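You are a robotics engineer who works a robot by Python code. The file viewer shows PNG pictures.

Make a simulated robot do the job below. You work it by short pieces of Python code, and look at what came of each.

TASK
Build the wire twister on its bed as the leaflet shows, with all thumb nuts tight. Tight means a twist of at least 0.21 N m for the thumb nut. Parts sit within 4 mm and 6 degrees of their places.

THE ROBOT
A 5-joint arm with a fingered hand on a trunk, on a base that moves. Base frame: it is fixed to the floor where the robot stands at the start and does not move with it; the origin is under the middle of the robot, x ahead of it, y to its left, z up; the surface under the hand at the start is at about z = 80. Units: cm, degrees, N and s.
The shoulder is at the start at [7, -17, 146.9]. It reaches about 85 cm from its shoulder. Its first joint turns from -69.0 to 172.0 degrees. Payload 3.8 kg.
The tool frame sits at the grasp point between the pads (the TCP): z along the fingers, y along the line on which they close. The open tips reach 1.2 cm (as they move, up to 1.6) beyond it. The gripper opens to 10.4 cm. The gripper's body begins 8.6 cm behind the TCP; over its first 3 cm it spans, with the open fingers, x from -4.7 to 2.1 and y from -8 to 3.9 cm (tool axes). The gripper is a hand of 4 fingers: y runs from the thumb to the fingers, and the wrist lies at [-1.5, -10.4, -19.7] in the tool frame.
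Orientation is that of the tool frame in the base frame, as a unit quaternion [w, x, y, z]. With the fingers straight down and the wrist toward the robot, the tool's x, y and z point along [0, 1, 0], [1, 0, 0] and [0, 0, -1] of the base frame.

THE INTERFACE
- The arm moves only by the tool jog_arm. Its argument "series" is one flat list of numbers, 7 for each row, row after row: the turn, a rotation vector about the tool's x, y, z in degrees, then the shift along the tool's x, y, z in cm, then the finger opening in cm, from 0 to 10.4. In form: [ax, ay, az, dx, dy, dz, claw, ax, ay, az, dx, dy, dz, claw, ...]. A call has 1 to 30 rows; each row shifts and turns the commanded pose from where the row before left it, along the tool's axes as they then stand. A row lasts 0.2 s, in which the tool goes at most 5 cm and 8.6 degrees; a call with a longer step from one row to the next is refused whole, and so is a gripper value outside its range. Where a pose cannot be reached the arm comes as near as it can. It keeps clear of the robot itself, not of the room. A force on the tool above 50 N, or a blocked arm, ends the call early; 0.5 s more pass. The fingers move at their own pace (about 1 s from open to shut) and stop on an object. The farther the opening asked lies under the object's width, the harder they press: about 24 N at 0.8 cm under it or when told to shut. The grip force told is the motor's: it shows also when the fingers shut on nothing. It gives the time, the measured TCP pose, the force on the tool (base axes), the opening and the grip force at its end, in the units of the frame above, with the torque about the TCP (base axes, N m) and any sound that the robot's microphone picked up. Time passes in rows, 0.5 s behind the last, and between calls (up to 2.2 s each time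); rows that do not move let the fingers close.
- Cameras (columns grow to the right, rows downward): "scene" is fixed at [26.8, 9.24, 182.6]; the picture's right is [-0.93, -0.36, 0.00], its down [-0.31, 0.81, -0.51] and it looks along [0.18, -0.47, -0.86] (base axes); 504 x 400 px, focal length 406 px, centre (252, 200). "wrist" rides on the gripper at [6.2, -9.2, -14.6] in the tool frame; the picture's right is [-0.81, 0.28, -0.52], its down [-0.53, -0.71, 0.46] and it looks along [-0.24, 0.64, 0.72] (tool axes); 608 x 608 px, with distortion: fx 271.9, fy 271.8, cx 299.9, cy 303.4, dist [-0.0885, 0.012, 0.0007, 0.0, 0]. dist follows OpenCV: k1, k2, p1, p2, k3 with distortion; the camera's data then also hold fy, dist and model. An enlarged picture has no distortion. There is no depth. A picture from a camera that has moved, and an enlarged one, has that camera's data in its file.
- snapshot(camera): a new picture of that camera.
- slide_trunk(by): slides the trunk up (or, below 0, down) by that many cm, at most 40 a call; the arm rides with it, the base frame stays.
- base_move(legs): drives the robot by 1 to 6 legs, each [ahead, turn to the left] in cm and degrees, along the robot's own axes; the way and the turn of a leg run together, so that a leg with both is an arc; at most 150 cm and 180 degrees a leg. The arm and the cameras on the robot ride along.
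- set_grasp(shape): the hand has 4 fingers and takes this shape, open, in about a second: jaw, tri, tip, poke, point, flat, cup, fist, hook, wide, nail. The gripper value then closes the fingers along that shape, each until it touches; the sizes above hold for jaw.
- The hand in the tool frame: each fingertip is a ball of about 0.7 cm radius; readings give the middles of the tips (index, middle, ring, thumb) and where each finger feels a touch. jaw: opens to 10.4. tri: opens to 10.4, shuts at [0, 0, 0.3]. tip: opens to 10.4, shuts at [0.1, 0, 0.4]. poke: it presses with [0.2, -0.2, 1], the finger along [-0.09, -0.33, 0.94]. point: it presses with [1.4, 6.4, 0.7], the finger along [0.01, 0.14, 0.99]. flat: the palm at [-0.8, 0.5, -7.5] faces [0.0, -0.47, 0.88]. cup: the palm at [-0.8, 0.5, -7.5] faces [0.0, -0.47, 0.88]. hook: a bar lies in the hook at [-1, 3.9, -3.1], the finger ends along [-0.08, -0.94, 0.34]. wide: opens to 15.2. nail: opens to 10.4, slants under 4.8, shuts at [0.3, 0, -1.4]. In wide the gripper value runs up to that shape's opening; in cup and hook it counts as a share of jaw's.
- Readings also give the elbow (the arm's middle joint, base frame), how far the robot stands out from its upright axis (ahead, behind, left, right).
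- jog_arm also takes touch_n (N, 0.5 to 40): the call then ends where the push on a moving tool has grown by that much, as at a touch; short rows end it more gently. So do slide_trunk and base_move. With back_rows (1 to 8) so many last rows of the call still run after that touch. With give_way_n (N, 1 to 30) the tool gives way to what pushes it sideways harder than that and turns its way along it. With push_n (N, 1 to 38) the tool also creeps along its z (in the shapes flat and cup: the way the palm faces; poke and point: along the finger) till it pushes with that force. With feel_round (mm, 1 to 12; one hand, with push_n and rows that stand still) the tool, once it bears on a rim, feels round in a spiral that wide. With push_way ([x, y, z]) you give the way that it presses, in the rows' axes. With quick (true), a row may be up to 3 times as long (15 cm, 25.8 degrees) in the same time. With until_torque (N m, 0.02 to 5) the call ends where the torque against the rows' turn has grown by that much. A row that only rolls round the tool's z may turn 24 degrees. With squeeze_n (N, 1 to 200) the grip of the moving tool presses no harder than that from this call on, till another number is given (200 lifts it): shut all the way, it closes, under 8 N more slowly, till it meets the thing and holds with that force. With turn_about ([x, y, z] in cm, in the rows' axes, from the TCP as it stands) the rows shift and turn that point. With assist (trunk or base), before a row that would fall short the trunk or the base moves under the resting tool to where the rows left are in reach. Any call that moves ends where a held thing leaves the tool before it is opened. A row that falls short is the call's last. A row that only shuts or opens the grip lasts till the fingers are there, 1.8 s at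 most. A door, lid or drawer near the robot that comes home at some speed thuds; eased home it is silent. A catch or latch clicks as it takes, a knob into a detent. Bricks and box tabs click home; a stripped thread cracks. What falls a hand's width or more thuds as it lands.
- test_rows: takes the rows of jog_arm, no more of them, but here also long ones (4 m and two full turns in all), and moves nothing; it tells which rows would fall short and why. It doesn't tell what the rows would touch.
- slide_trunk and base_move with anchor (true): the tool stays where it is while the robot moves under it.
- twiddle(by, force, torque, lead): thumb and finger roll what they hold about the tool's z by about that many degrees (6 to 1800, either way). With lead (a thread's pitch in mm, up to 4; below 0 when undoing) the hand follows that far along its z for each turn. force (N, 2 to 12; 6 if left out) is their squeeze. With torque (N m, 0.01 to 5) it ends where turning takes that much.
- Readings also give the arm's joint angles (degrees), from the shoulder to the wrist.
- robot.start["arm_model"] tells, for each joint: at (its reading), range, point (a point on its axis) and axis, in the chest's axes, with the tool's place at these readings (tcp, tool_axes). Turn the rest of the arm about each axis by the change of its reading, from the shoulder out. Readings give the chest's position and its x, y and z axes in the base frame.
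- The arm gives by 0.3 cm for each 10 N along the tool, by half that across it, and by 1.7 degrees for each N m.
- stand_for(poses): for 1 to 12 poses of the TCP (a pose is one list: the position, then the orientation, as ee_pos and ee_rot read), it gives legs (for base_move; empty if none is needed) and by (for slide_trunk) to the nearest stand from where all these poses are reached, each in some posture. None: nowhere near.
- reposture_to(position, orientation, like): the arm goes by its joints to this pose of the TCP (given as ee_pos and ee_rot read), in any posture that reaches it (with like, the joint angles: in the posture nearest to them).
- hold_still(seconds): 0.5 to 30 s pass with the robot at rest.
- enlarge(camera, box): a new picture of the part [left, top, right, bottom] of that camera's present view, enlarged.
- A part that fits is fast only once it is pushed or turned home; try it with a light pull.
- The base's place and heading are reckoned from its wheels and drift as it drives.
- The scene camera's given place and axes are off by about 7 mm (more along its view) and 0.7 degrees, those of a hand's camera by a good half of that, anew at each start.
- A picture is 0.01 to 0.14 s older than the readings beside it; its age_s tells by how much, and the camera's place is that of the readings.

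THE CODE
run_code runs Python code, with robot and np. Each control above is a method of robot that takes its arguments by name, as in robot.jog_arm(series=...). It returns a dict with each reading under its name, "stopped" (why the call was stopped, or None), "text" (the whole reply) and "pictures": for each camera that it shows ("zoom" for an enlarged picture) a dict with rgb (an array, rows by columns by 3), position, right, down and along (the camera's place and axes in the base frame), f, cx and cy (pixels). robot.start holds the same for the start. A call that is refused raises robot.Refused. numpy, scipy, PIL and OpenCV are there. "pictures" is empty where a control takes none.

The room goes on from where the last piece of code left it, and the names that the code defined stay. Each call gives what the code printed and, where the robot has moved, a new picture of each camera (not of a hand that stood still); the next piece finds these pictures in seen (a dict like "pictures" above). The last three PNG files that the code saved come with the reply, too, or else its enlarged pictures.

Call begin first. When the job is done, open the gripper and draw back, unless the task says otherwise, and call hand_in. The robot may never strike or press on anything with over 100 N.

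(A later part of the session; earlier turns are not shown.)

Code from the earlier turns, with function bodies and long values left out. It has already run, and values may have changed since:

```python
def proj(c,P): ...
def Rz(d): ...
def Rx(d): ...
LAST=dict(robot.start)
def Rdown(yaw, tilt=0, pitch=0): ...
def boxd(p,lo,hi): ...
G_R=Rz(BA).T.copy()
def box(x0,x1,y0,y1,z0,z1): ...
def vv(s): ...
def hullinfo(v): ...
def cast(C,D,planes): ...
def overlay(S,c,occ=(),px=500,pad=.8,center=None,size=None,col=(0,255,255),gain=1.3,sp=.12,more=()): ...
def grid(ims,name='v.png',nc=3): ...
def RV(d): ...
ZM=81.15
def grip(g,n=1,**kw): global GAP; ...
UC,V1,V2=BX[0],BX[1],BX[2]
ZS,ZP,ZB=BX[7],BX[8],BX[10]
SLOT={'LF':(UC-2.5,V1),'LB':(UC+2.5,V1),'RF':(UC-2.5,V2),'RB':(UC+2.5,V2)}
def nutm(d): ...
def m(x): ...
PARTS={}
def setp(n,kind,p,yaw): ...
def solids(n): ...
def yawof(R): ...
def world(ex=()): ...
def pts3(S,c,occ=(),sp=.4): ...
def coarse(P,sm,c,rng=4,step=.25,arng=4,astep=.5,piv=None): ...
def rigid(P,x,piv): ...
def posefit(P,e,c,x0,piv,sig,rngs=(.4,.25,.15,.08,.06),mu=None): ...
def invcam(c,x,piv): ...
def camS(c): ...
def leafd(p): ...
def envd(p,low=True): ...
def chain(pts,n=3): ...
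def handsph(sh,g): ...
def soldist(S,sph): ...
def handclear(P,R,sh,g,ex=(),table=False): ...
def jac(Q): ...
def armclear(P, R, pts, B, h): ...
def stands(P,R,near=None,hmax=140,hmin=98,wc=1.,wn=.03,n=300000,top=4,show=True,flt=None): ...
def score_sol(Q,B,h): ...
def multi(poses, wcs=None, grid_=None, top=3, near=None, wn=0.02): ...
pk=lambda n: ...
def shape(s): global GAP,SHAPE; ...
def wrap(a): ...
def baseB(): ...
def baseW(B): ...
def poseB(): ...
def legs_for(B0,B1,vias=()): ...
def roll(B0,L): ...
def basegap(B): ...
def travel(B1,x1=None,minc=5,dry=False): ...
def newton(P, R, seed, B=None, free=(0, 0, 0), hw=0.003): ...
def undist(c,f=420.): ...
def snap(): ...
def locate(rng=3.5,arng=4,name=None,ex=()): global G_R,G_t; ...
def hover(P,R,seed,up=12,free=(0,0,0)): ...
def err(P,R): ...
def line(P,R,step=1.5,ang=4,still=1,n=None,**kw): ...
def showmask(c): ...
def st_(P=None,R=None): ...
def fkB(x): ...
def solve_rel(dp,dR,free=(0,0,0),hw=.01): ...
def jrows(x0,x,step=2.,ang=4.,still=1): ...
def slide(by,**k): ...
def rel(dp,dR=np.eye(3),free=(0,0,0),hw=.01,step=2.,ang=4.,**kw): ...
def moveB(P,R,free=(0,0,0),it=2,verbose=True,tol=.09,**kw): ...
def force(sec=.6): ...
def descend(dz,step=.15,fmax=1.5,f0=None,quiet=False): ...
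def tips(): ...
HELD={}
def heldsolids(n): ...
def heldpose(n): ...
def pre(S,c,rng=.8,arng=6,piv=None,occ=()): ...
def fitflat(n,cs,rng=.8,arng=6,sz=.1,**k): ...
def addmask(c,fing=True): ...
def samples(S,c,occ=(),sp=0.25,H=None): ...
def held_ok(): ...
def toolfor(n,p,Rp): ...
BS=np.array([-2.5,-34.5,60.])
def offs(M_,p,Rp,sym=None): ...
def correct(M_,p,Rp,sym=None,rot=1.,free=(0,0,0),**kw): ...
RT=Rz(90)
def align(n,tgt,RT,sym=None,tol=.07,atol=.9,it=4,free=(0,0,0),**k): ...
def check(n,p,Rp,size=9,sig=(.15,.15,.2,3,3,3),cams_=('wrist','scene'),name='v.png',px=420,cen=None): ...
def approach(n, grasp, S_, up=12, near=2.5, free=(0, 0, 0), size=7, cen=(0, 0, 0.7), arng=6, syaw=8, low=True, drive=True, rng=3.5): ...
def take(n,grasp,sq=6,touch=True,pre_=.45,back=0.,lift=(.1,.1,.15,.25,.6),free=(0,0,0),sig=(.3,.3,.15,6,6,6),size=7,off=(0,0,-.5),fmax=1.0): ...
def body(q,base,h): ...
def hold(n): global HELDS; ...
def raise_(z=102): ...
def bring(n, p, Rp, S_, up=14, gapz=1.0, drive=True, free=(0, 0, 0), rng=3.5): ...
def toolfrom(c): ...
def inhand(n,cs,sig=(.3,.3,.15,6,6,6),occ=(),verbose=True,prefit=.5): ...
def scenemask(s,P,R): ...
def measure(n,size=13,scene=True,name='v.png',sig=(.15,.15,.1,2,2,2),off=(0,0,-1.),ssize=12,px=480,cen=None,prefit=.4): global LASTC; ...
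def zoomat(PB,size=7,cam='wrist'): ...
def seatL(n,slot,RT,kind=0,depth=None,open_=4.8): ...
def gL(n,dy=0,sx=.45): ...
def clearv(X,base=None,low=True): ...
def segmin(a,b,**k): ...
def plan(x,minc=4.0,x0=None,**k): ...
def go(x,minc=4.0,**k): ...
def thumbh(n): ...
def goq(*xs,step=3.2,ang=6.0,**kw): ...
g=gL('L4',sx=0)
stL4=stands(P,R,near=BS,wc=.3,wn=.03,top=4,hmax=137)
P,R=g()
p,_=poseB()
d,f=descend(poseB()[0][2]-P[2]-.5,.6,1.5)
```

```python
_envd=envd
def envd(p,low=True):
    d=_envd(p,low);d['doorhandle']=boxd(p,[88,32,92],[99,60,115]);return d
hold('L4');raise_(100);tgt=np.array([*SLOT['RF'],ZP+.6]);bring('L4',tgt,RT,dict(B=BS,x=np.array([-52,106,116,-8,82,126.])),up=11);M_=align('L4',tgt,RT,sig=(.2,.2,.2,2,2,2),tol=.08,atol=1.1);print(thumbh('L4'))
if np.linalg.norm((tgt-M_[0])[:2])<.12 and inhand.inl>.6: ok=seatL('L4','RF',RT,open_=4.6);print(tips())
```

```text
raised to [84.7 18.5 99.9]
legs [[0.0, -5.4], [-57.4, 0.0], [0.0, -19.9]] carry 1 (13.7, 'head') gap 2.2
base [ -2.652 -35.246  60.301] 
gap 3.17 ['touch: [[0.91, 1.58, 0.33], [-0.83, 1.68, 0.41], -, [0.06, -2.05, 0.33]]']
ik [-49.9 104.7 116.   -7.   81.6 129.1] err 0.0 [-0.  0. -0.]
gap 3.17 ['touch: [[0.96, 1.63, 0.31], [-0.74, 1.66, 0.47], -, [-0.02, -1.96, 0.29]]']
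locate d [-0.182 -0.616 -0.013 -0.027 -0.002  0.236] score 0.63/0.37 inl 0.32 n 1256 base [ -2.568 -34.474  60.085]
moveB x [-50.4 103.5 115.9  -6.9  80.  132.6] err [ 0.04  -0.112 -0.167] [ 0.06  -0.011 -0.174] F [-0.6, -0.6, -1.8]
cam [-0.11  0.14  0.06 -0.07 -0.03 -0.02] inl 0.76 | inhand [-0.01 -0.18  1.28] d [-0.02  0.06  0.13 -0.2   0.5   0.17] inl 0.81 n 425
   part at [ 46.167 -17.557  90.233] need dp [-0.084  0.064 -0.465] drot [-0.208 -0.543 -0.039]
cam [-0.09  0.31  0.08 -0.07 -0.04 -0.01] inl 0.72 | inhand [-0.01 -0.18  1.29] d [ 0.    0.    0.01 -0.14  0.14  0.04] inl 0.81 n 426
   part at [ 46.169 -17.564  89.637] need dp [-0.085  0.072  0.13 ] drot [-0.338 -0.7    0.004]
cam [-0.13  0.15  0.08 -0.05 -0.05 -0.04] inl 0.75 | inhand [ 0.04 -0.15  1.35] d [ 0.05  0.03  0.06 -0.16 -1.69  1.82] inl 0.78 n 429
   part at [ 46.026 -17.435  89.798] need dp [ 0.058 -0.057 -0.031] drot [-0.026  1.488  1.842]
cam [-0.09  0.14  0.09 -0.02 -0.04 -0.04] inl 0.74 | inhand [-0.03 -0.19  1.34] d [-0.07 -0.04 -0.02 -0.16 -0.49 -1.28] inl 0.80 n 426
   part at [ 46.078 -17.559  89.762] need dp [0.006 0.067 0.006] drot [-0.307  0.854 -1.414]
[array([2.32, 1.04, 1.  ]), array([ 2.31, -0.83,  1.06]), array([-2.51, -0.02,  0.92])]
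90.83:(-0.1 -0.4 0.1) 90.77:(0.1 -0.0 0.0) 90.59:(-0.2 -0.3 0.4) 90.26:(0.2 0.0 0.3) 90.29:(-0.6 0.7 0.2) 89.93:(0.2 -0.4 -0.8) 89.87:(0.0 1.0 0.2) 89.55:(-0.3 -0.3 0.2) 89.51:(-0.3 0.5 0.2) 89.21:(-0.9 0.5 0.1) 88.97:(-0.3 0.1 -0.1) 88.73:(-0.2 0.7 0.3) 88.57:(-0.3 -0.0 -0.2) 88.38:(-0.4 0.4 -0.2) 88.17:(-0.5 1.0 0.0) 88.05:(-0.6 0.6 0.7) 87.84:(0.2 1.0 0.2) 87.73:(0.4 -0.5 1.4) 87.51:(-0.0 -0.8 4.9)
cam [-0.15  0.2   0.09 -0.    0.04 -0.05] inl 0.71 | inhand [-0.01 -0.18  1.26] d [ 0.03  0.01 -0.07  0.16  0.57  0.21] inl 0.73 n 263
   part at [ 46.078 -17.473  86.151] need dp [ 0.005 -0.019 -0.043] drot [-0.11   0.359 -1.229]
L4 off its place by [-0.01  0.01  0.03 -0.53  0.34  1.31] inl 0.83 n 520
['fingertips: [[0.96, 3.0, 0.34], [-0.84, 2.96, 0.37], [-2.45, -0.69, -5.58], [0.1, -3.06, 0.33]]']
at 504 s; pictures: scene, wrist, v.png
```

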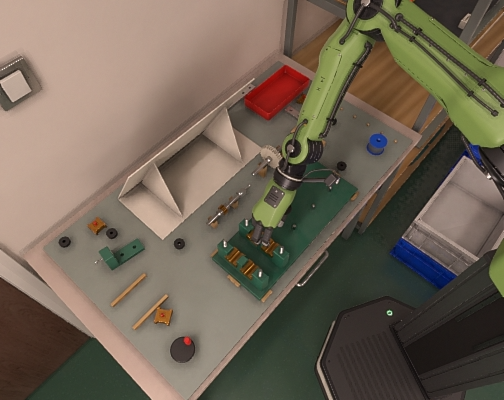

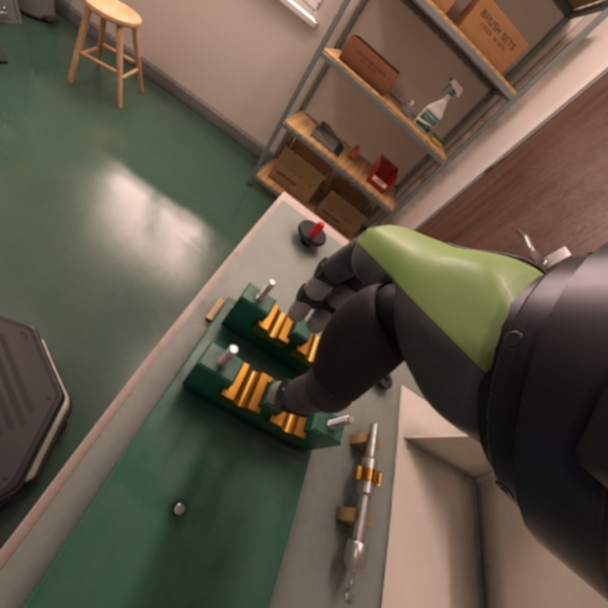

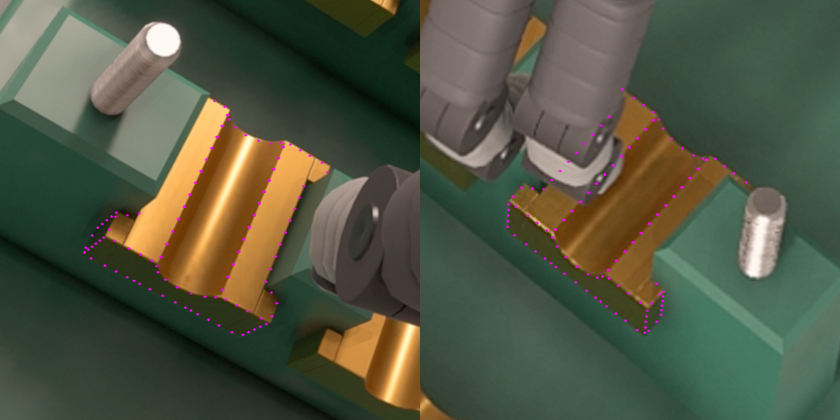

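```python
VM=(V1+V2)/2;ZA=ZS+.08+1.5
def vblocks():
    S=[]
    for u_,v_,zt in [(64.1,-14.2,84.4),(64.1,-22.4,84.4),(65.08,-36.6,86.1),(65.08,-44.7,86.1)]: S.append(box(u_-1.2,u_+1.2,v_-.6,v_+.6,ZM,zt))
    return S
def gS():
    a=PARTS['spin'];return a['p']+[0,-.1,.2+.1],Rdown(0)
P,R=gS();print(handclear(P,R,'tri',4.2,['spin']));Pp=np.array([UC-2.5,VM-.1,ZA+.2]);print(handclear(Pp,R,'tri',4.0,['spin']))
oS=multi([[(P,R)],[(Pp,R)]],[.6,1],top=4,near=BS)
Pg=PARTS['gear']['p']+[0,0,3.2];Pq=np.array([UC+2.5,VM,ZA+3.2]);print(handclear(Pg,Rdown(90),'tri',3,['gear']),handclear(Pq,Rdown(90),'tri',3,['gear']))
oG=multi([[(Pg,Rdown(90))],[(Pq,Rdown(90))]],[.6,1],top=2,near=BS)
```

```text
[('bed', 2.7), ('leaf', 6.55), ('wall', 26.7)]
[('L3', 0.48), ('L4', 0.71), ('L1', 0.73)]
B [ 7.5 28.   7.5] tot 12.5
      [-55. 117.  81.   4. 123. 119.   0.] 5.9
      [-52.  81. 104. -19.  87. 135.   0.] 5.0
B [15.  45.5  0. ] tot 13.3
      [-53. 114.  53.  37. 114. 110.   0.] 6.8
      [-51.  82.  75.  15.  82. 135.   0.] 4.4
B [ 0.  18.  22.5] tot 14.5
      [-60. 111.  80.  -5. 130. 123.   0.] 6.9
      [-51.  74. 107. -31.  91. 137.   0.] 6.3
B [ 0.  38.  22.5] tot 16.3
      [-58. 103.  35.  41. 122. 111.   0.] 9.5
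      [-50.  71.  66.  10.  89. 139.   0.] 5.0
[('leaf', 4.87), ('tray', 15.49), ('wall', 25.62)] [('bed', 0.85), ('L1', 2.2), ('L3', 2.2)]
B [  0.  -44.5  67.5] tot 9.6
      [-53.  83.  68.  35.  66. 134.   0.] 5.6
      [-47. 122. 108.  -2. 105. 123.   0.] 3.7
B [ -2.5 -32.   52.5] tot 10.7
      [-57.  98.  62.  50.  66. 127.   0.] 6.9
      [-43. 125. 110.   6.  97. 120.   0.] 3.7
at 504 s; pictures: none, as the robot has not moved
```

```python
grip(4.3,3);SP_=dict(B=oS[0]['B'],x=oS[0]['xs'][0])
approach('spin',gS,SP_,up=14,near=3.2,size=15,cen=(0,-1,0),arng=0,syaw=1)
```

```text
legs [[0.0, 20.8], [63.4, 0.0], [0.0, -73.4]] carry 0 (14.6, 'head') gap 2.8
base [ 7.591 28.812  7.604] 
ik [-55.4 115.8  79.9   5.  122.  118.7] err 0.0 [ 0. -0.  0.]
locate d [ 0.565  1.291  0.016 -0.057  0.053  0.153] score 0.62/0.34 inl 0.36 n 1821 base [ 7.129 27.659  7.457]
spin [ 63.997 -18.478  84.098   0.194] inl 0.72 n 288
hand clearance [('bed', 2.62), ('leaf', 6.53), ('wall', 26.84)]
ik [-55.5 117.4  81.6   3.4 123.4 118.6] [ 0. -0.  0.] (9.6, 'bench')
moveB x [-55.2 117.   82.1   2.9 122.7 122.1] err [-0.079 -0.091 -0.112] [ 0.129  0.19  -0.349] F [0.3, -0.1, -0.2]
spin [ 64.157 -18.587  84.159   0.116] inl 0.61 n 203
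at 524 s; pictures: scene, wrist, v.png
```

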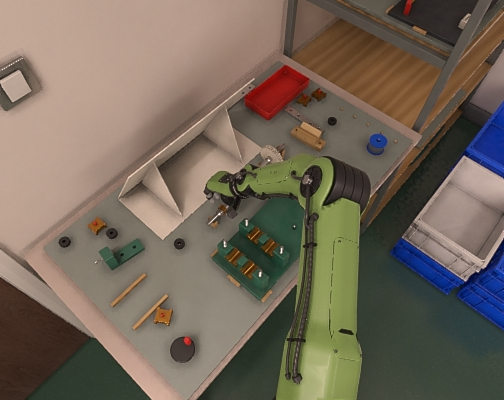

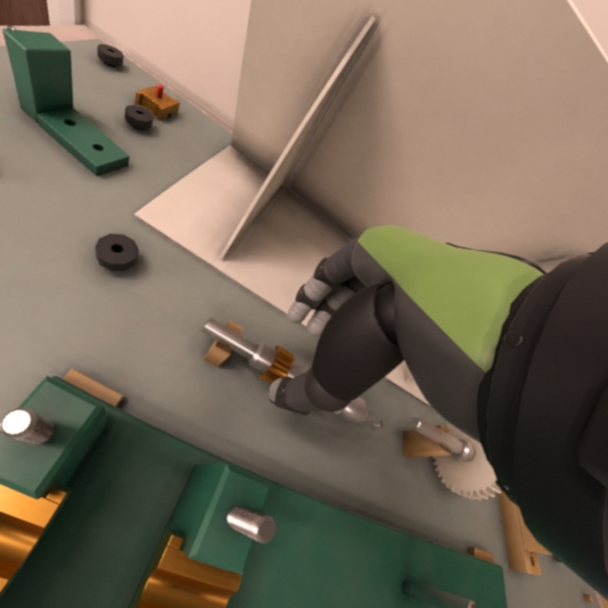

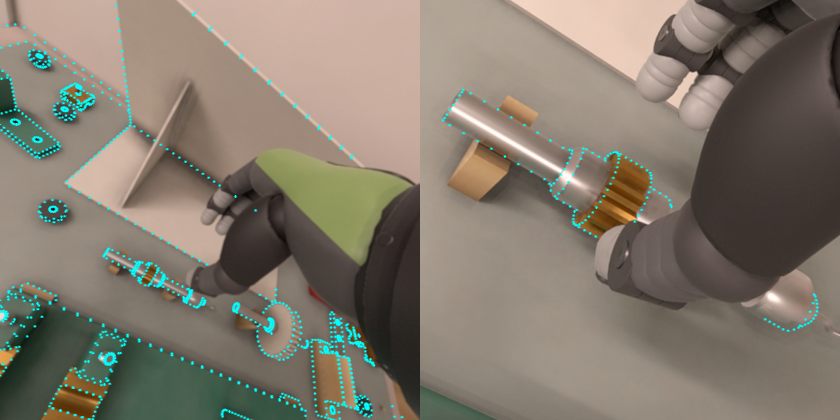

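```python
def gS():
    a=PARTS['spin'];return a['p']+[0,0,.22],Rdown(0)
take('spin',gS,sq=14,touch=False,lift=(.1,.1,.1,.2),size=15,sig=(.3,.3,.2,0.01,8,4));print(LAST['torque'],thumbh('spin'))
```

```text
87.17:(0.4 0.1 -0.3) 86.61:(0.0 0.1 -0.4) 86.15:(-0.5 -0.0 -0.4) 85.71:(-0.0 0.7 -0.2) 85.07:(0.0 -0.2 -0.5) 84.71:(0.0 0.1 -0.3) 84.44:(-0.3 -0.2 -0.5)
closed 1.73 13.7 ['fingertips: [[0.9, 1.33, 0.39], [-0.9, 1.62, 0.34], [-2.52, -0.48, -6.51], [0.04, -1.62, 0.27]]', 'touch: [[0.64, 1.13, 0.35], [-0.8, 1.17, 0.33], -, [0.08, -1.07, 0.19]]'] [-0.174  0.823 -0.47 ]
lifted 1.71 [ 0.261  0.264 -2.25 ] ['fingertips: [[0.9, 1.33, 0.39], [-0.89, 1.61, 0.34], [-2.47, -0.47, -6.61], [0.04, -1.6, 0.3]]', 'touch: [[0.68, 1.19, 0.3], [-0.82, 1.16, 0.31], -, [0.18, -1.13, 0.16]]']
inhand [0.07 0.17 0.33] d [-0.02  0.05  0.06  0.   -0.69  0.42] inl 0.35 n 211
tilt [-0.753 -0.101 -0.363]
[0.06, -0.03, 0.02] [array([ 1.15,  0.84, -0.04]), array([ 1.45, -0.94, -0.01]), array([-1.77, -0.06,  0.02])]
at 543 s; pictures: scene, wrist, v.png
```

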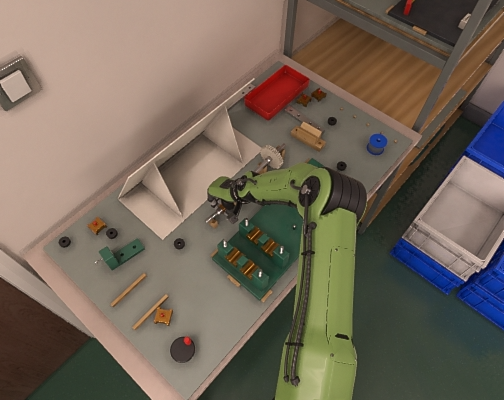

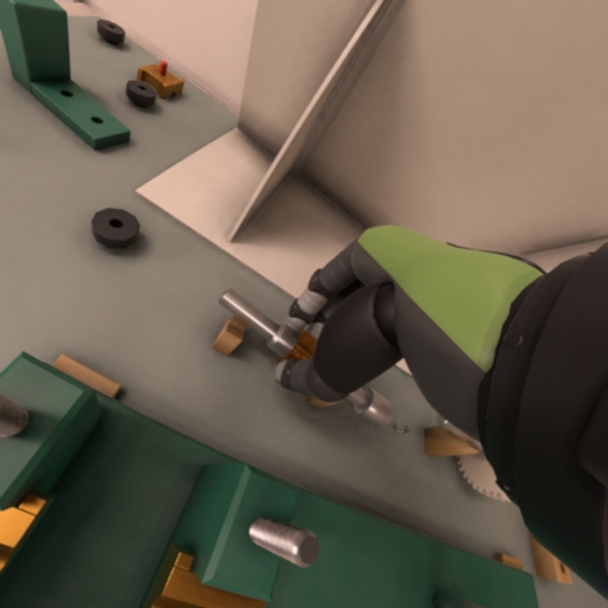

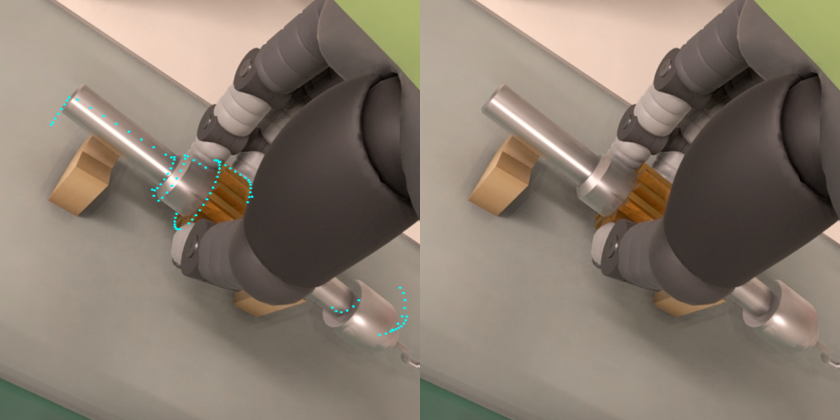

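```python
def refit(n,cs,starts,sig,occ=()):
    h0=HELD[n];best=None
    for s in starts:
        HELD[n]=(h0[0],RV(np.array(s,float))@h0[1]);S=inhand(n,cs,sig,occ,verbose=False,prefit=0)
        if best is None or inhand.inl>best[0]: best=(inhand.inl,HELD[n],S)
    HELD[n]=best[1];print('refit',HELD[n][0].round(2),'inl %.2f'%best[0]);return best[2]
slide(.5);slide(1.0);print(force(2),LAST['torque'],tips())
Pn,Rn=poseB();c=zoomat(Pn+[0,-1,0],17);s=scenemask(zoomat(Pn,14,'scene'),Pn,Rn)
S=refit('spin',[c,s],[(0,a,b) for a in (-8,-4,0,4) for b in (-4,0,4)],(.3,.3,.3,.01,5,5));print('axis',heldpose('spin')[1][:,1]);grid([overlay(S,cc,px=500,sp=.2,center=Pn+[0,-1,0],size=17) for cc in (c,s)])
```

```text
[-0.106 -0.031 -2.55 ] [0.04, 0.02, -0.01] ['fingertips: [[0.9, 1.33, 0.39], [-0.89, 1.68, 0.37], [-2.47, -0.47, -6.61], [0.05, -1.54, 0.27]]', 'touch: [[0.8, 1.15, 0.39], [-0.88, 1.2, 0.24], -, [-0.03, -1.1, 0.21]]']
refit [0.15 0.09 0.19] inl 0.44
axis [0.064 0.996 0.057]
at 546 s; pictures: scene, wrist, v.png
```

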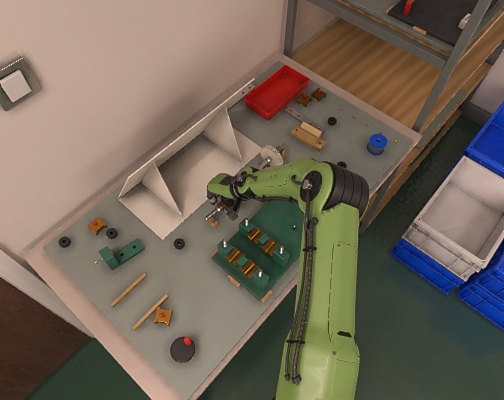

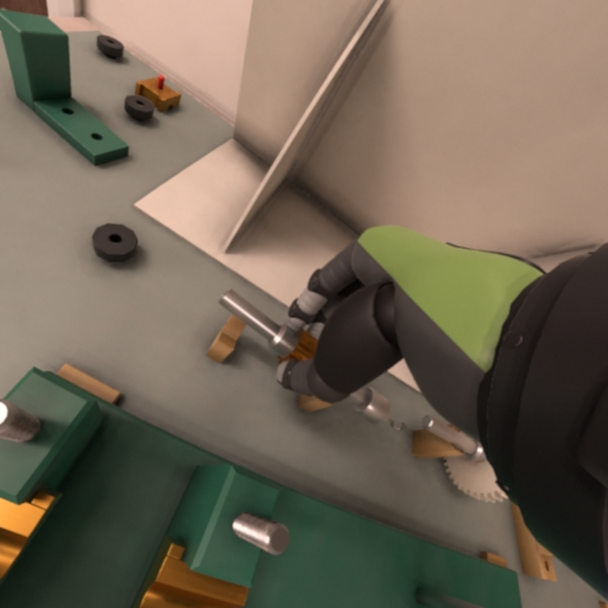

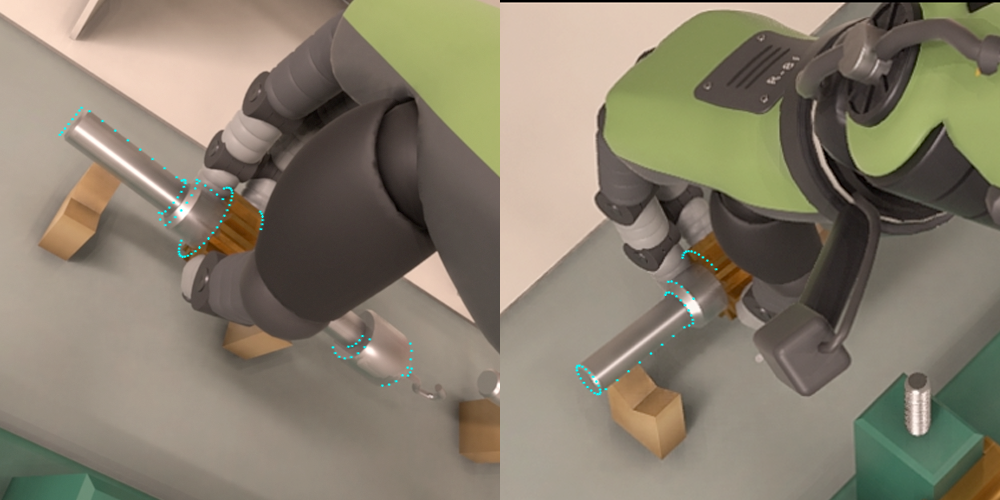

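```python
def _samples(S,c,occ=(),sp=0.25,H=None):
    C=np.array(c['position']);H=H or [None if isinstance(s,tuple) else hullinfo(s) for s in list(S)+list(occ)]
    ia=[];ib=[];tt=[];lp=[];off=0
    for s,h in zip(S,H):
        v=vv(s)
        if h is None: es=[(i,(i+1)%len(v)) for i in range(len(v) if s[0]=='loop' else len(v)-1)]
        else:
            eq,E,_=h;f1=(eq[E[:,2],:3]@C+eq[E[:,2],3])>0;f2=(eq[E[:,3],:3]@C+eq[E[:,3],3])>0
            sharp=np.einsum('ni,ni->n',eq[E[:,2],:3],eq[E[:,3],:3])<0.87;es=E[(f1!=f2)|(sharp&f1&f2)][:,:2]
        for a,b in es:
            L=np.linalg.norm(v[a]-v[b]);n=max(1,int(min(L/sp,(25 if L<16 else 10)+L/sp/4)))
            if L<0.04: continue
            ia+=[a+off]*n;ib+=[b+off]*n;tt+=list((np.arange(n)+.5)/n);lp+=[h is None]*n
        off+=len(v)
    Vv=np.vstack([vv(s) for s in S]);ia=np.array(ia,int);ib=np.array(ib,int);tt=np.array(tt)[:,None];lp=np.array(lp,bool)
    P=Vv[ia]*(1-tt)+Vv[ib]*tt;Hh,Ww=c['rgb'].shape[:2]
    with np.errstate(all='ignore'): p=proj(c,P)
    k=((P-C)@c['along']>1)&(p[:,0]>6)&(p[:,0]<Ww-6)&(p[:,1]>6)&(p[:,1]<Hh-6);ia,ib,tt,lp,P,p=ia[k],ib[k],tt[k],lp[k],P[k],p[k]
    D=P-C;dist=np.linalg.norm(D,axis=1);e=Vv[ib]-Vv[ia];e/=np.linalg.norm(e,axis=1)[:,None]
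    n3=np.cross(D/dist[:,None],e);ln=np.linalg.norm(n3,axis=1);n3/=np.maximum(ln,1e-9)[:,None];pls=[None if h is None else h[2] for h in H];hit=[]
    for sg in (1,-1):
        d=D+sg*0.012*n3;d/=np.linalg.norm(d,axis=1)[:,None];hit.append(cast(C,d,pls))
    vis=(np.maximum(hit[0][0],hit[1][0])>dist-0.1)&(np.minimum(hit[0][0],hit[1][0])>dist-0.8)
    with np.errstate(invalid='ignore'): real=(np.einsum('ni,ni->n',hit[0][1],hit[1][1])<0.88)|(abs(hit[0][0]-hit[1][0])>0.3)
    ok=vis&(real|lp)&(ln>0.25)
    p2=proj(c,P+0.02*e)-p if len(P) else p;p2=p2/np.maximum(np.linalg.norm(p2,axis=1),1e-9)[:,None];nn=np.stack([-p2[:,1],p2[:,0]],1)
    if c.get('mask') is not None: ok[ok]&=~c['mask'][p[ok,1].astype(int),p[ok,0].astype(int)]
    return dict(ia=ia[ok],ib=ib[ok],t=tt[ok],p=p[ok],n=nn[ok],ppc=c['f']/(D[ok]@c['along']))
S=refit('spin',[c],[(0,a,b) for a in (-3,0,3) for b in (-2,0,2)],(.3,.3,.3,.01,5,5));print('axis',heldpose('spin')[1][:,1])
hold('spin');raise_(98);tgt=np.array([UC-2.5,VM,ZP+1.6]);RI=np.eye(3)
Pt,Rt=toolfor('spin',tgt,RI);x,y=hover(Pt,Rt,oS[0]['xs'][1],up=8);print(y,plan(y))
```

```text
refit [-0.07  0.14  0.3 ] inl 0.65
axis [0.053 0.996 0.076]
raised to [ 64.  -18.6  97.9]
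ik [-52.   80.9 107.2 -23.1  81.4 137.9] err 0.0 [ 0. -0.  0.]
[-52.015  80.94  107.22  -23.086  81.397 145.895] []
at 548 s; pictures: scene, wrist
```

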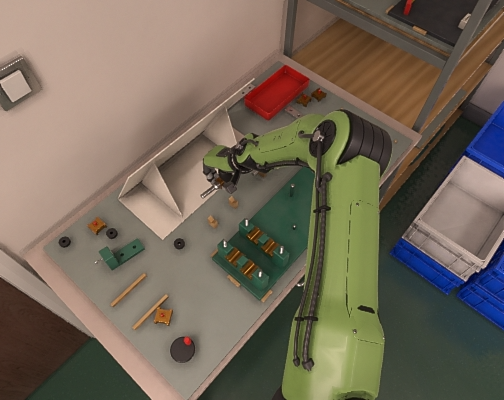

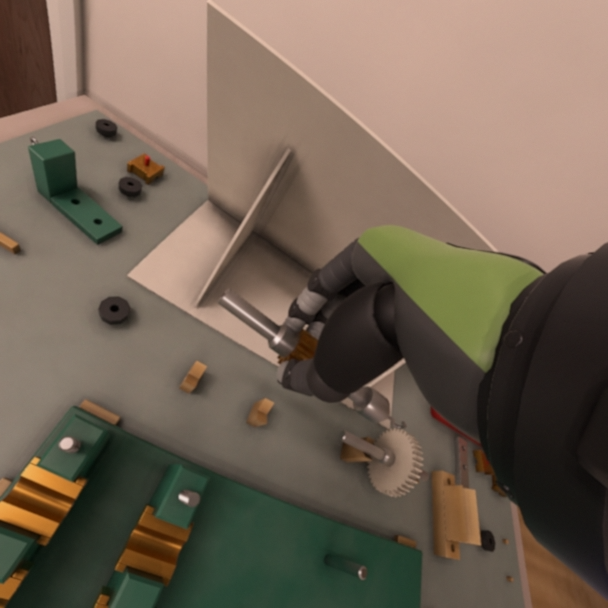

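```python
bring('spin',tgt,RI,dict(x=oS[0]['xs'][1]),up=8,drive=False,rng=1.0)
M_=align('spin',tgt,RI,sym=1,size=18,ssize=16,sig=(.2,.2,.2,.01,3,3),off=(0,-1,0),tol=.08,atol=.8)
```

```text
ik [-52.   80.9 107.2 -23.1  81.4 137.9] err 0.0 [ 0. -0.  0.]
gap 1.71 ['touch: [[0.7, 1.15, 0.46], [-0.67, 1.16, 0.28], -, [0.04, -1.11, 0.13]]']
locate d [-0.087 -0.193 -0.043 -0.06   0.073 -0.095] score 0.61/0.42 inl 0.33 n 3069 base [ 7.355 27.706  7.552]
moveB x [-52.   80.6 106.9 -22.4  81.  141.1] err [-0.052 -0.245  0.008] [-0.269  0.053 -0.322] F [-0.1, -0.7, -3.1]
cam [-0.02  0.18  0.02  0.01  0.03  0.22] inl 0.68 | inhand [-0.27  0.21  0.37] d [-0.21  0.07  0.08 -0.   -1.83 -0.89] inl 0.20 n 411
   part at [ 46.102 -13.543  91.346] need dp [-0.019  0.061 -0.579] drot [ 1.834  0.    -1.067]
cam [0.06 0.   0.09 0.03 0.05 0.16] inl 0.66 | inhand [-0.31  0.15  0.29] d [-0.04 -0.06 -0.08 -0.   -0.04  0.09] inl 0.20 n 419
   part at [ 45.982 -13.689  90.666] need dp [0.102 0.206 0.101] drot [ 0.332 -0.     0.363]
cam [-0.07  0.11  0.03  0.05  0.05  0.16] inl 0.67 | inhand [-0.3   0.08  0.34] d [ 0.02 -0.07  0.05  0.   -0.22  0.39] inl 0.18 n 421
   part at [ 45.935 -13.685  90.726] need dp [0.149 0.202 0.041] drot [ 0.564 -0.     0.822]
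cam [0.01 0.09 0.04 0.   0.06 0.21] inl 0.63 | inhand [-0.27  0.11  0.27] d [ 0.02  0.03 -0.07  0.    0.58 -0.99] inl 0.18 n 422
   part at [ 46.232 -13.059  90.945] need dp [-0.149 -0.424 -0.178] drot [-0.816  0.    -1.528]
at 560 s; pictures: scene, wrist, v.png
```

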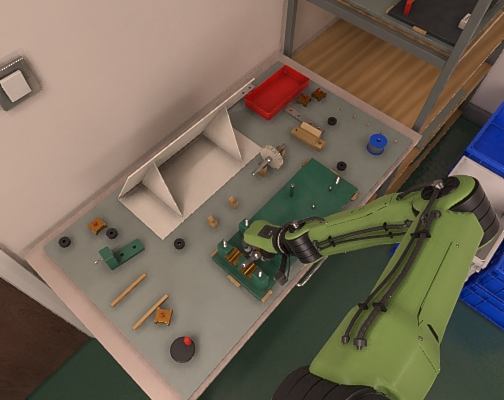

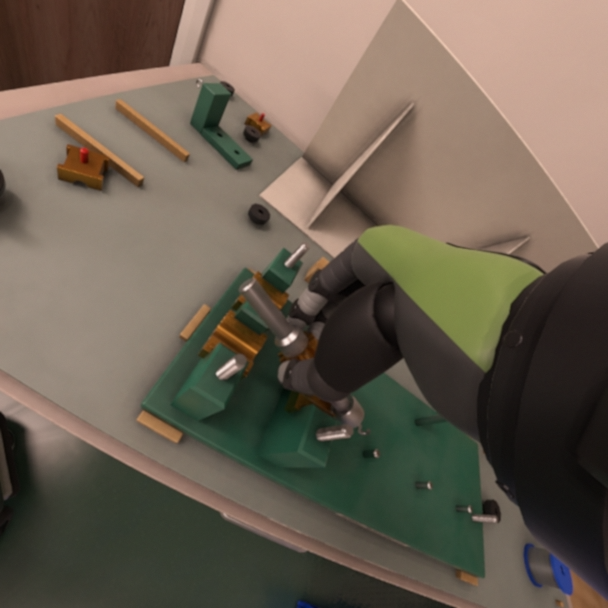

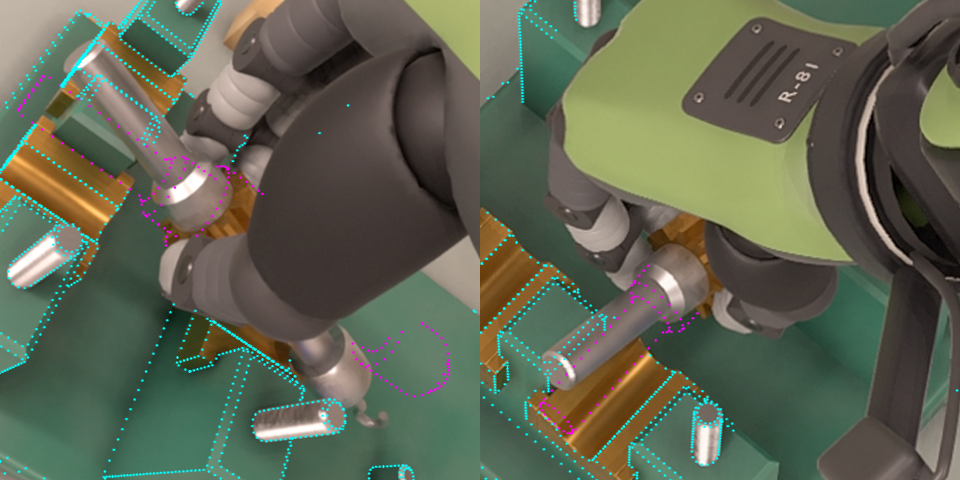

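```python
print(force(2),G_R@LAST['torque'],tips())
M_=measure('spin',size=18,ssize=16,sig=(.01,.01,.01,.01,.01,.01),prefit=0,name=None);cs=LASTC
HELD['spin']=(np.array([-.07,.14,.3]),HELD['spin'][1])
S=refit('spin',cs,[(0,a,b) for a in (-32,-28,-24,-20,-16,-12) for b in (-3,0,3)],(.3,.3,.3,.01,5,5))
M_=measure('spin',size=18,ssize=16,sig=(.2,.2,.2,.01,3,3),prefit=0);print(M_[0],M_[1][:,1])
```

```text
[ 1.128 -0.456 -0.97 ] [-0.065 -0.026  0.08 ] ['fingertips: [[0.96, 1.35, 0.43], [-0.91, 1.71, 0.35], [-2.47, -0.47, -6.61], [0.0, -1.63, 0.22]]', 'touch: [[0.75, 1.13, 0.16], [-0.78, 1.18, 0.43], -, [0.01, -1.06, 0.22]]']
cam [0.16 0.06 0.09 0.03 0.04 0.23] inl 0.65 | inhand [-0.27  0.11  0.27] d [ 0. -0.  0.  0.  0.  0.] inl 0.17 n 423
refit [-0.04  0.23  0.42] inl 0.22
cam [0.16 0.06 0.09 0.03 0.03 0.23] inl 0.65 | inhand [-0.06  0.25  0.47] d [-0.02  0.02  0.05 -0.   -1.49  0.76] inl 0.21 n 339
[ 46.353 -12.886  90.733] [ 0.07   0.842 -0.534]
at 562 s; pictures: scene, wrist, v.png
```

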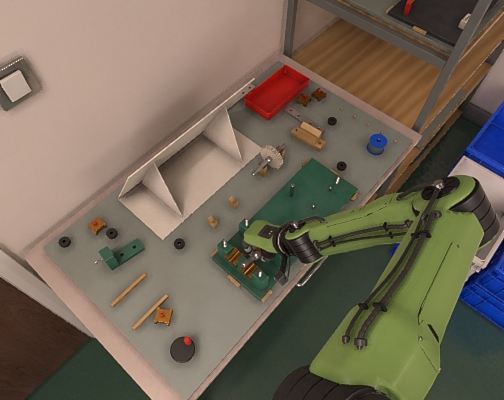

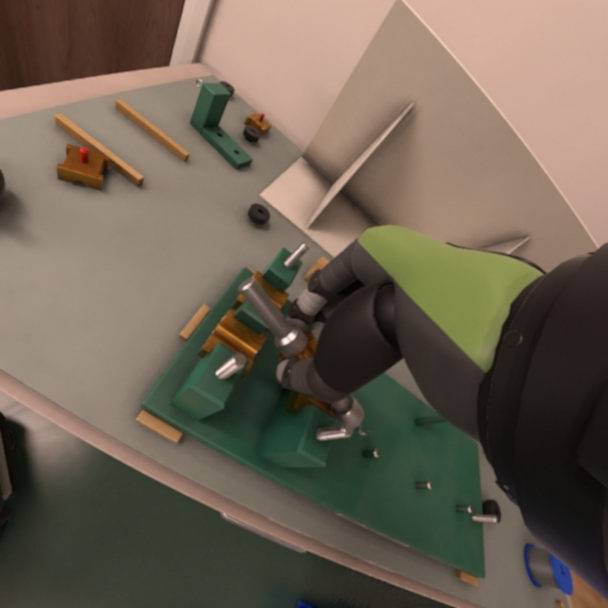

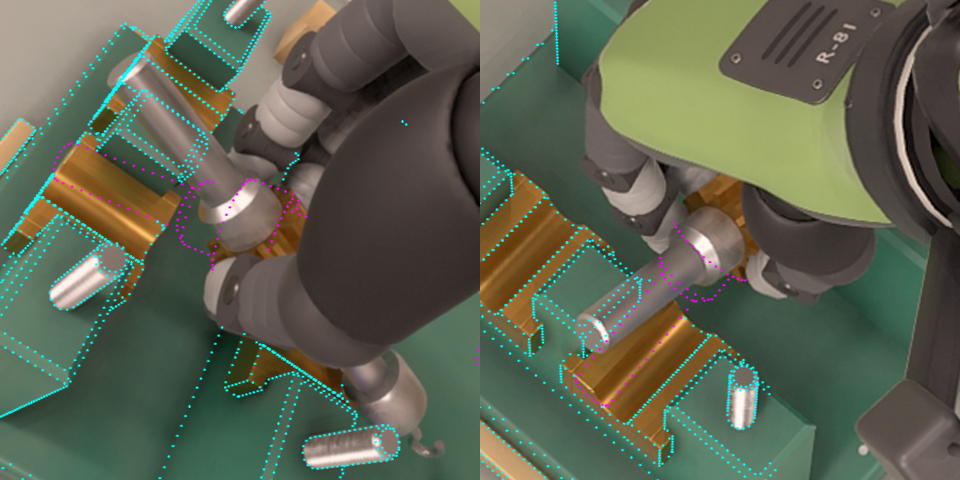

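```python
cs=LASTC;HELD['spin']=(np.array([-.07,.14,.3]),M_[3].T@Rx(4))
S=refit('spin',cs,[(0,a,b) for a in (14,18,22,26,30) for b in (-3,0,3)],(.3,.3,.3,.01,5,5))
M_=measure('spin',size=18,ssize=16,sig=(.2,.2,.2,.01,3,3),prefit=0);ax=M_[1][:,1];print(M_[0],ax,[ (M_[0]+ax*t).round(2) for t in (6.1,-4,-6.4,-9)])
```

```text
refit [-0.23  0.1   0.25] inl 0.70
cam [0.16 0.06 0.09 0.03 0.04 0.22] inl 0.69 | inhand [-0.24  0.12  0.25] d [-0.02  0.02  0.    0.   -0.36 -0.31] inl 0.67 n 406
[ 46.237 -13.072  90.961] [0.024 0.933 0.359] [array([46.39, -7.38, 93.15]), array([ 46.14, -16.8 ,  89.52]), array([ 46.08, -19.04,  88.66]), array([ 46.02, -21.47,  87.73])]
at 562 s; pictures: v.png
```

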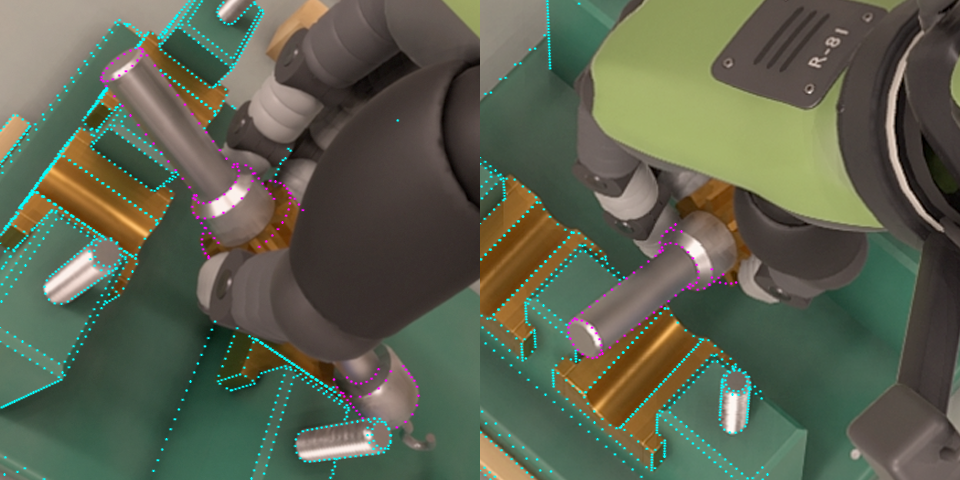

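```python
def track(n,tilts,**k):
    M=measure(n,sig=(.01,)*6,prefit=0,name=None,**k);refit(n,LASTC,[(0,a,0) for a in tilts],(.2,.2,.2,.01,4,3))
    M=measure(n,sig=(.15,.15,.15,.01,2,2),prefit=0,**k);print(M[0],'axis',M[1][:,1],'F',force(),tips()[1:]);return M
rel([-.12,0,0]);f0=np.zeros(3);descend(1.5,.3,2.5,f0);rel([0,-.2,0])
M_=track('spin',(-16,-12,-8,-4,0),size=18,ssize=16)
```

```text
91.00:(1.7 -0.0 -0.8) 90.52:(1.7 0.2 -0.1) 90.35:(1.7 0.2 -0.3) 89.98:(0.7 -1.1 -0.8) 89.77:(1.0 -0.8 -0.8)
cam [-0.03  0.05  0.02 -0.01  0.01  0.07] inl 0.71 | inhand [-0.24  0.12  0.25] d [ 0. -0.  0.  0. -0.  0.] inl 0.23 n 346
refit [-0.26  0.12  0.16] inl 0.67
cam [-0.03  0.05  0.03 -0.01  0.    0.07] inl 0.71 | inhand [-0.25  0.11  0.14] d [ 0.01 -0.01 -0.01 -0.    0.06  0.14] inl 0.72 n 390
[ 46.082 -13.249  89.528] axis [0.032 0.969 0.244] F [-0.159 -0.902 -1.54 ] ['touch: [[0.88, 1.0, 0.2], [-0.92, 1.19, 0.33], -, [0.07, -1.12, 0.22]]']
at 571 s; pictures: scene, wrist, v.png
```

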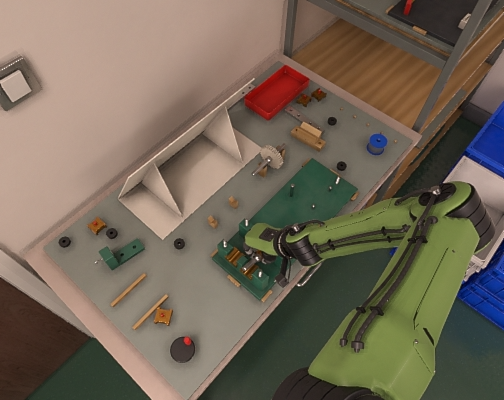

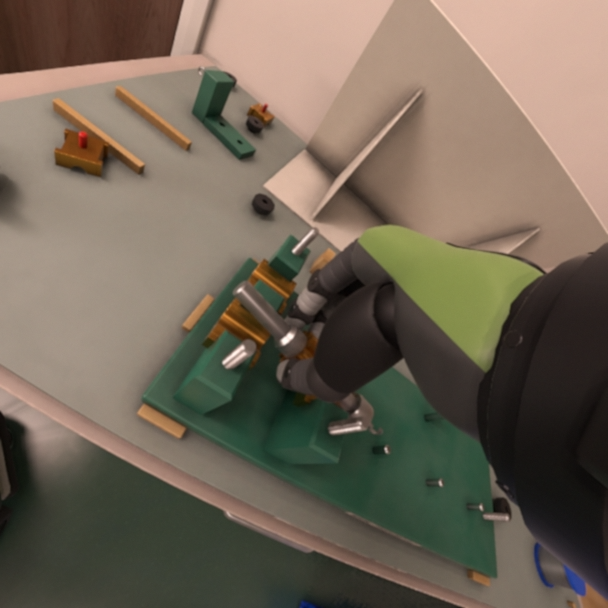

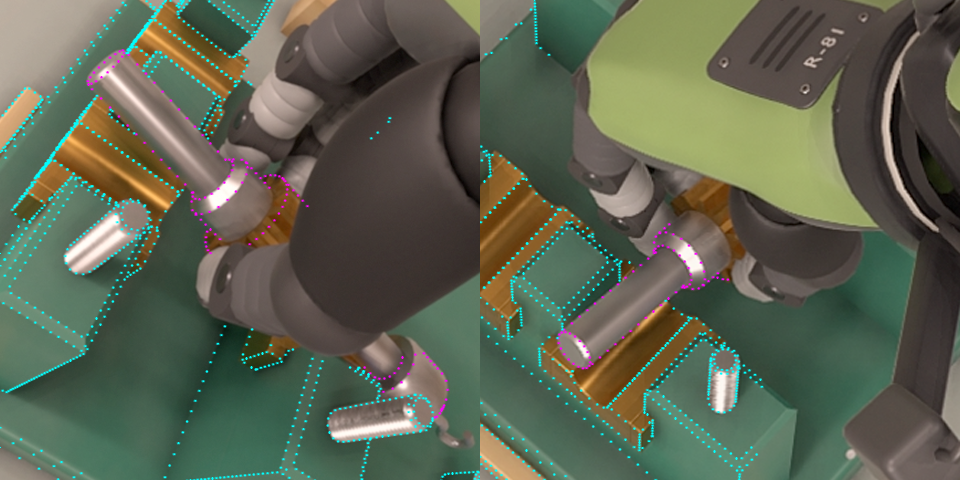

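```python
rel([0,-.2,0],Rz(1.5));descend(1.2,.3,2.5,f0)
M_=track('spin',(-12,-8,-4,0),size=18,ssize=16)
```

```text
89.35:(0.3 -0.2 -1.0) 89.18:(0.3 0.4 -0.7) 88.89:(0.0 0.3 -0.3) 88.47:(-0.3 -0.0 -0.6)
cam [ 0.05  0.03 -0.02 -0.01  0.02  0.14] inl 0.72 | inhand [-0.25  0.1   0.14] d [ 0. -0.  0. -0. -0. -0.] inl 0.19 n 353
refit [-0.26  0.07  0.03] inl 0.62
cam [ 0.05  0.03 -0.03 -0.01  0.02  0.14] inl 0.73 | inhand [-0.25  0.09  0.01] d [ 0.01  0.03 -0.02 -0.    0.16 -0.7 ] inl 0.71 n 374
[ 46.01  -13.397  88.493] axis [-0.013  0.99   0.142] F [ 0.525  0.466 -0.31 ] ['touch: [[0.9, 0.98, 0.22], [-0.85, 1.19, 0.3], -, [0.03, -1.13, 0.28]]']
at 577 s; pictures: scene, wrist, v.png
```

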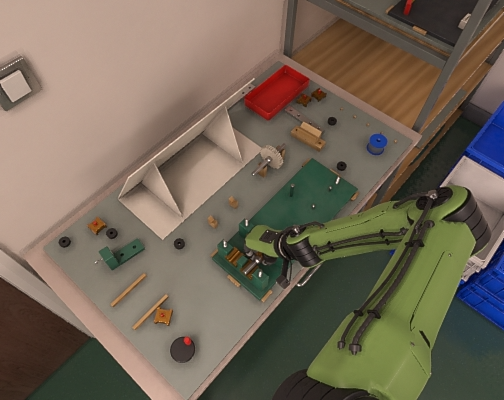

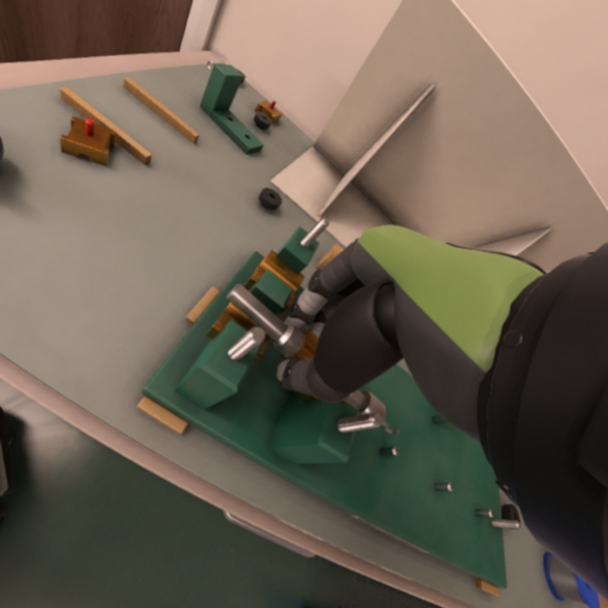

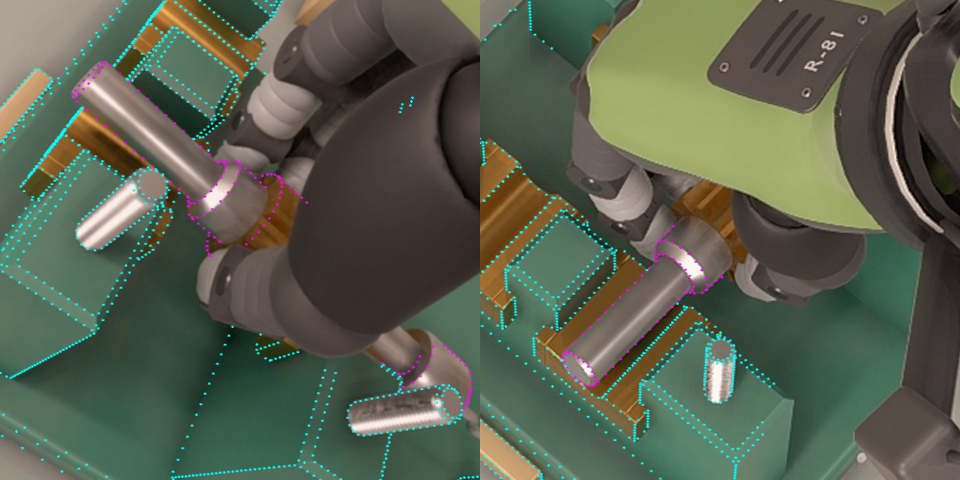

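```python
rel([.05,-.06,0]);descend(1.3,.15,2.5,f0)
M_=track('spin',(-8,-4,0),size=18,ssize=16)
```

```text
88.35:(-0.8 0.1 -0.4) 88.36:(-0.0 -0.2 -0.5) 88.14:(-0.5 0.3 -0.5) 88.07:(-0.1 0.3 -0.8) 87.82:(-0.3 0.6 -0.4) 87.58:(-0.1 -0.3 -0.8) 87.50:(0.1 -0.1 0.7) 87.46:(-0.4 -0.4 -1.9) 87.13:(-0.7 0.2 -1.3)
cam [0.05 0.18 0.03 0.01 0.05 0.22] inl 0.69 | inhand [-0.25  0.09  0.01] d [-0. -0.  0.  0.  0.  0.] inl 0.19 n 313
refit [-0.29  0.07  0.  ] inl 0.25
cam [0.05 0.18 0.03 0.01 0.04 0.23] inl 0.69 | inhand [-0.28  0.07  0.01] d [ 0.01  0.    0.   -0.    0.31 -0.09] inl 0.23 n 294
[ 46.074 -13.522  87.1  ] axis [-0.023  0.995  0.094] F [-0.679  0.139 -1.39 ] ['touch: [[0.91, 1.21, -1.86], -, -, [-0.06, -0.45, -0.81]]']
at 590 s; pictures: scene, wrist, v.png
```

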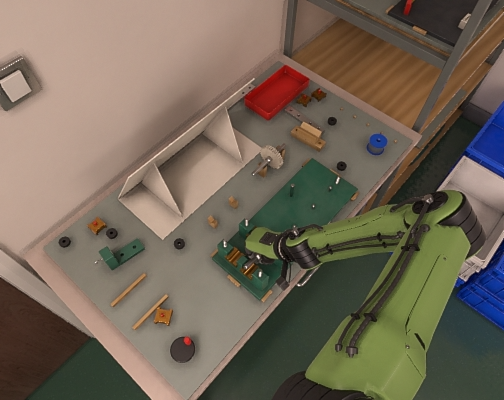

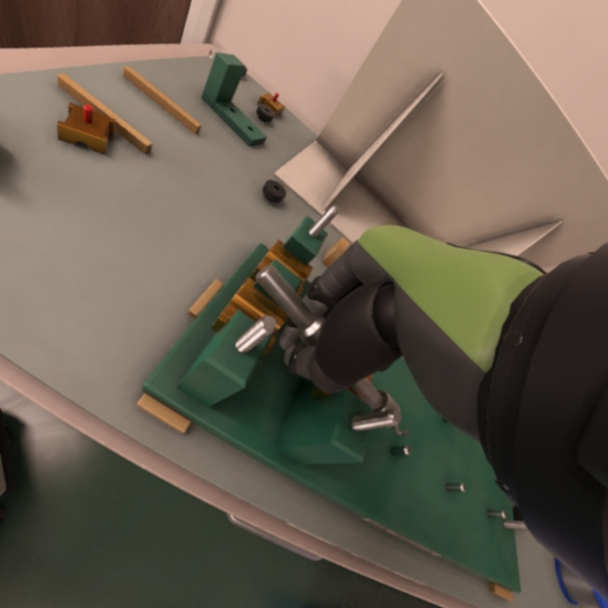

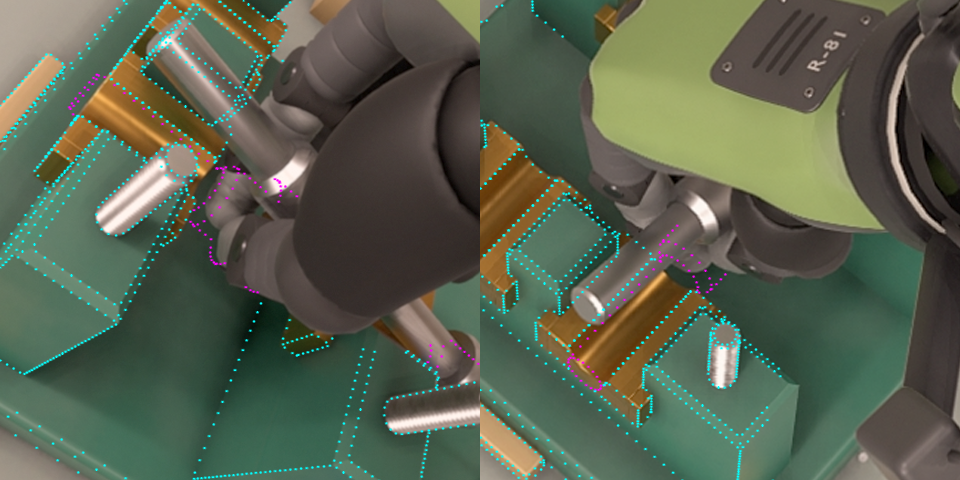

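```python
print(LAST['finger_gap'],LAST['fingertips']);cs=LASTC;best=None
for z_ in (-1.4,-1.8,-2.2):
    HELD['spin']=(np.array([-.3,0.1,z_]),M_[3].T@Rx(18));refit('spin',cs,[(0,a,0) for a in (-4,0,4)],(.4,.3,.4,.01,5,4))
    if best is None or inhand.inl>best[0] or True:
        inhand('spin',cs,(.3,.3,.3,.01,3,3),verbose=False,prefit=.5)
        if best is None or inhand.inl>best[0]: best=(inhand.inl,HELD['spin'])
HELD['spin']=best[1];M_=measure('spin',size=18,ssize=16,sig=(.2,.2,.2,.01,3,3),prefit=0);ax=M_[1][:,1];print(M_[0],ax,[ (M_[0]+ax*t).round(2) for t in (6.1,-2.1,-6.4)])
```

```text
0.58 [[0.73, 0.48, 0.27], [-0.87, 0.46, 0.1], [-2.47, -0.47, -6.61], [0.03, -0.47, 0.15]]
refit [-0.37  0.15 -1.24] inl 0.30
refit [-0.46  0.27 -1.63] inl 0.33
refit [-0.4   0.27 -1.96] inl 0.36
cam [0.05 0.19 0.03 0.03 0.05 0.21] inl 0.71 | inhand [-0.88  0.29 -1.85] d [-0.    0.    0.01  0.   -0.03 -0.01] inl 0.65 n 244
[ 46.337 -14.052  88.968] [0.012 0.967 0.255] [array([46.41, -8.15, 90.53]), array([ 46.31, -16.08,  88.43]), array([ 46.26, -20.24,  87.33])]
at 590 s; pictures: v.png
```

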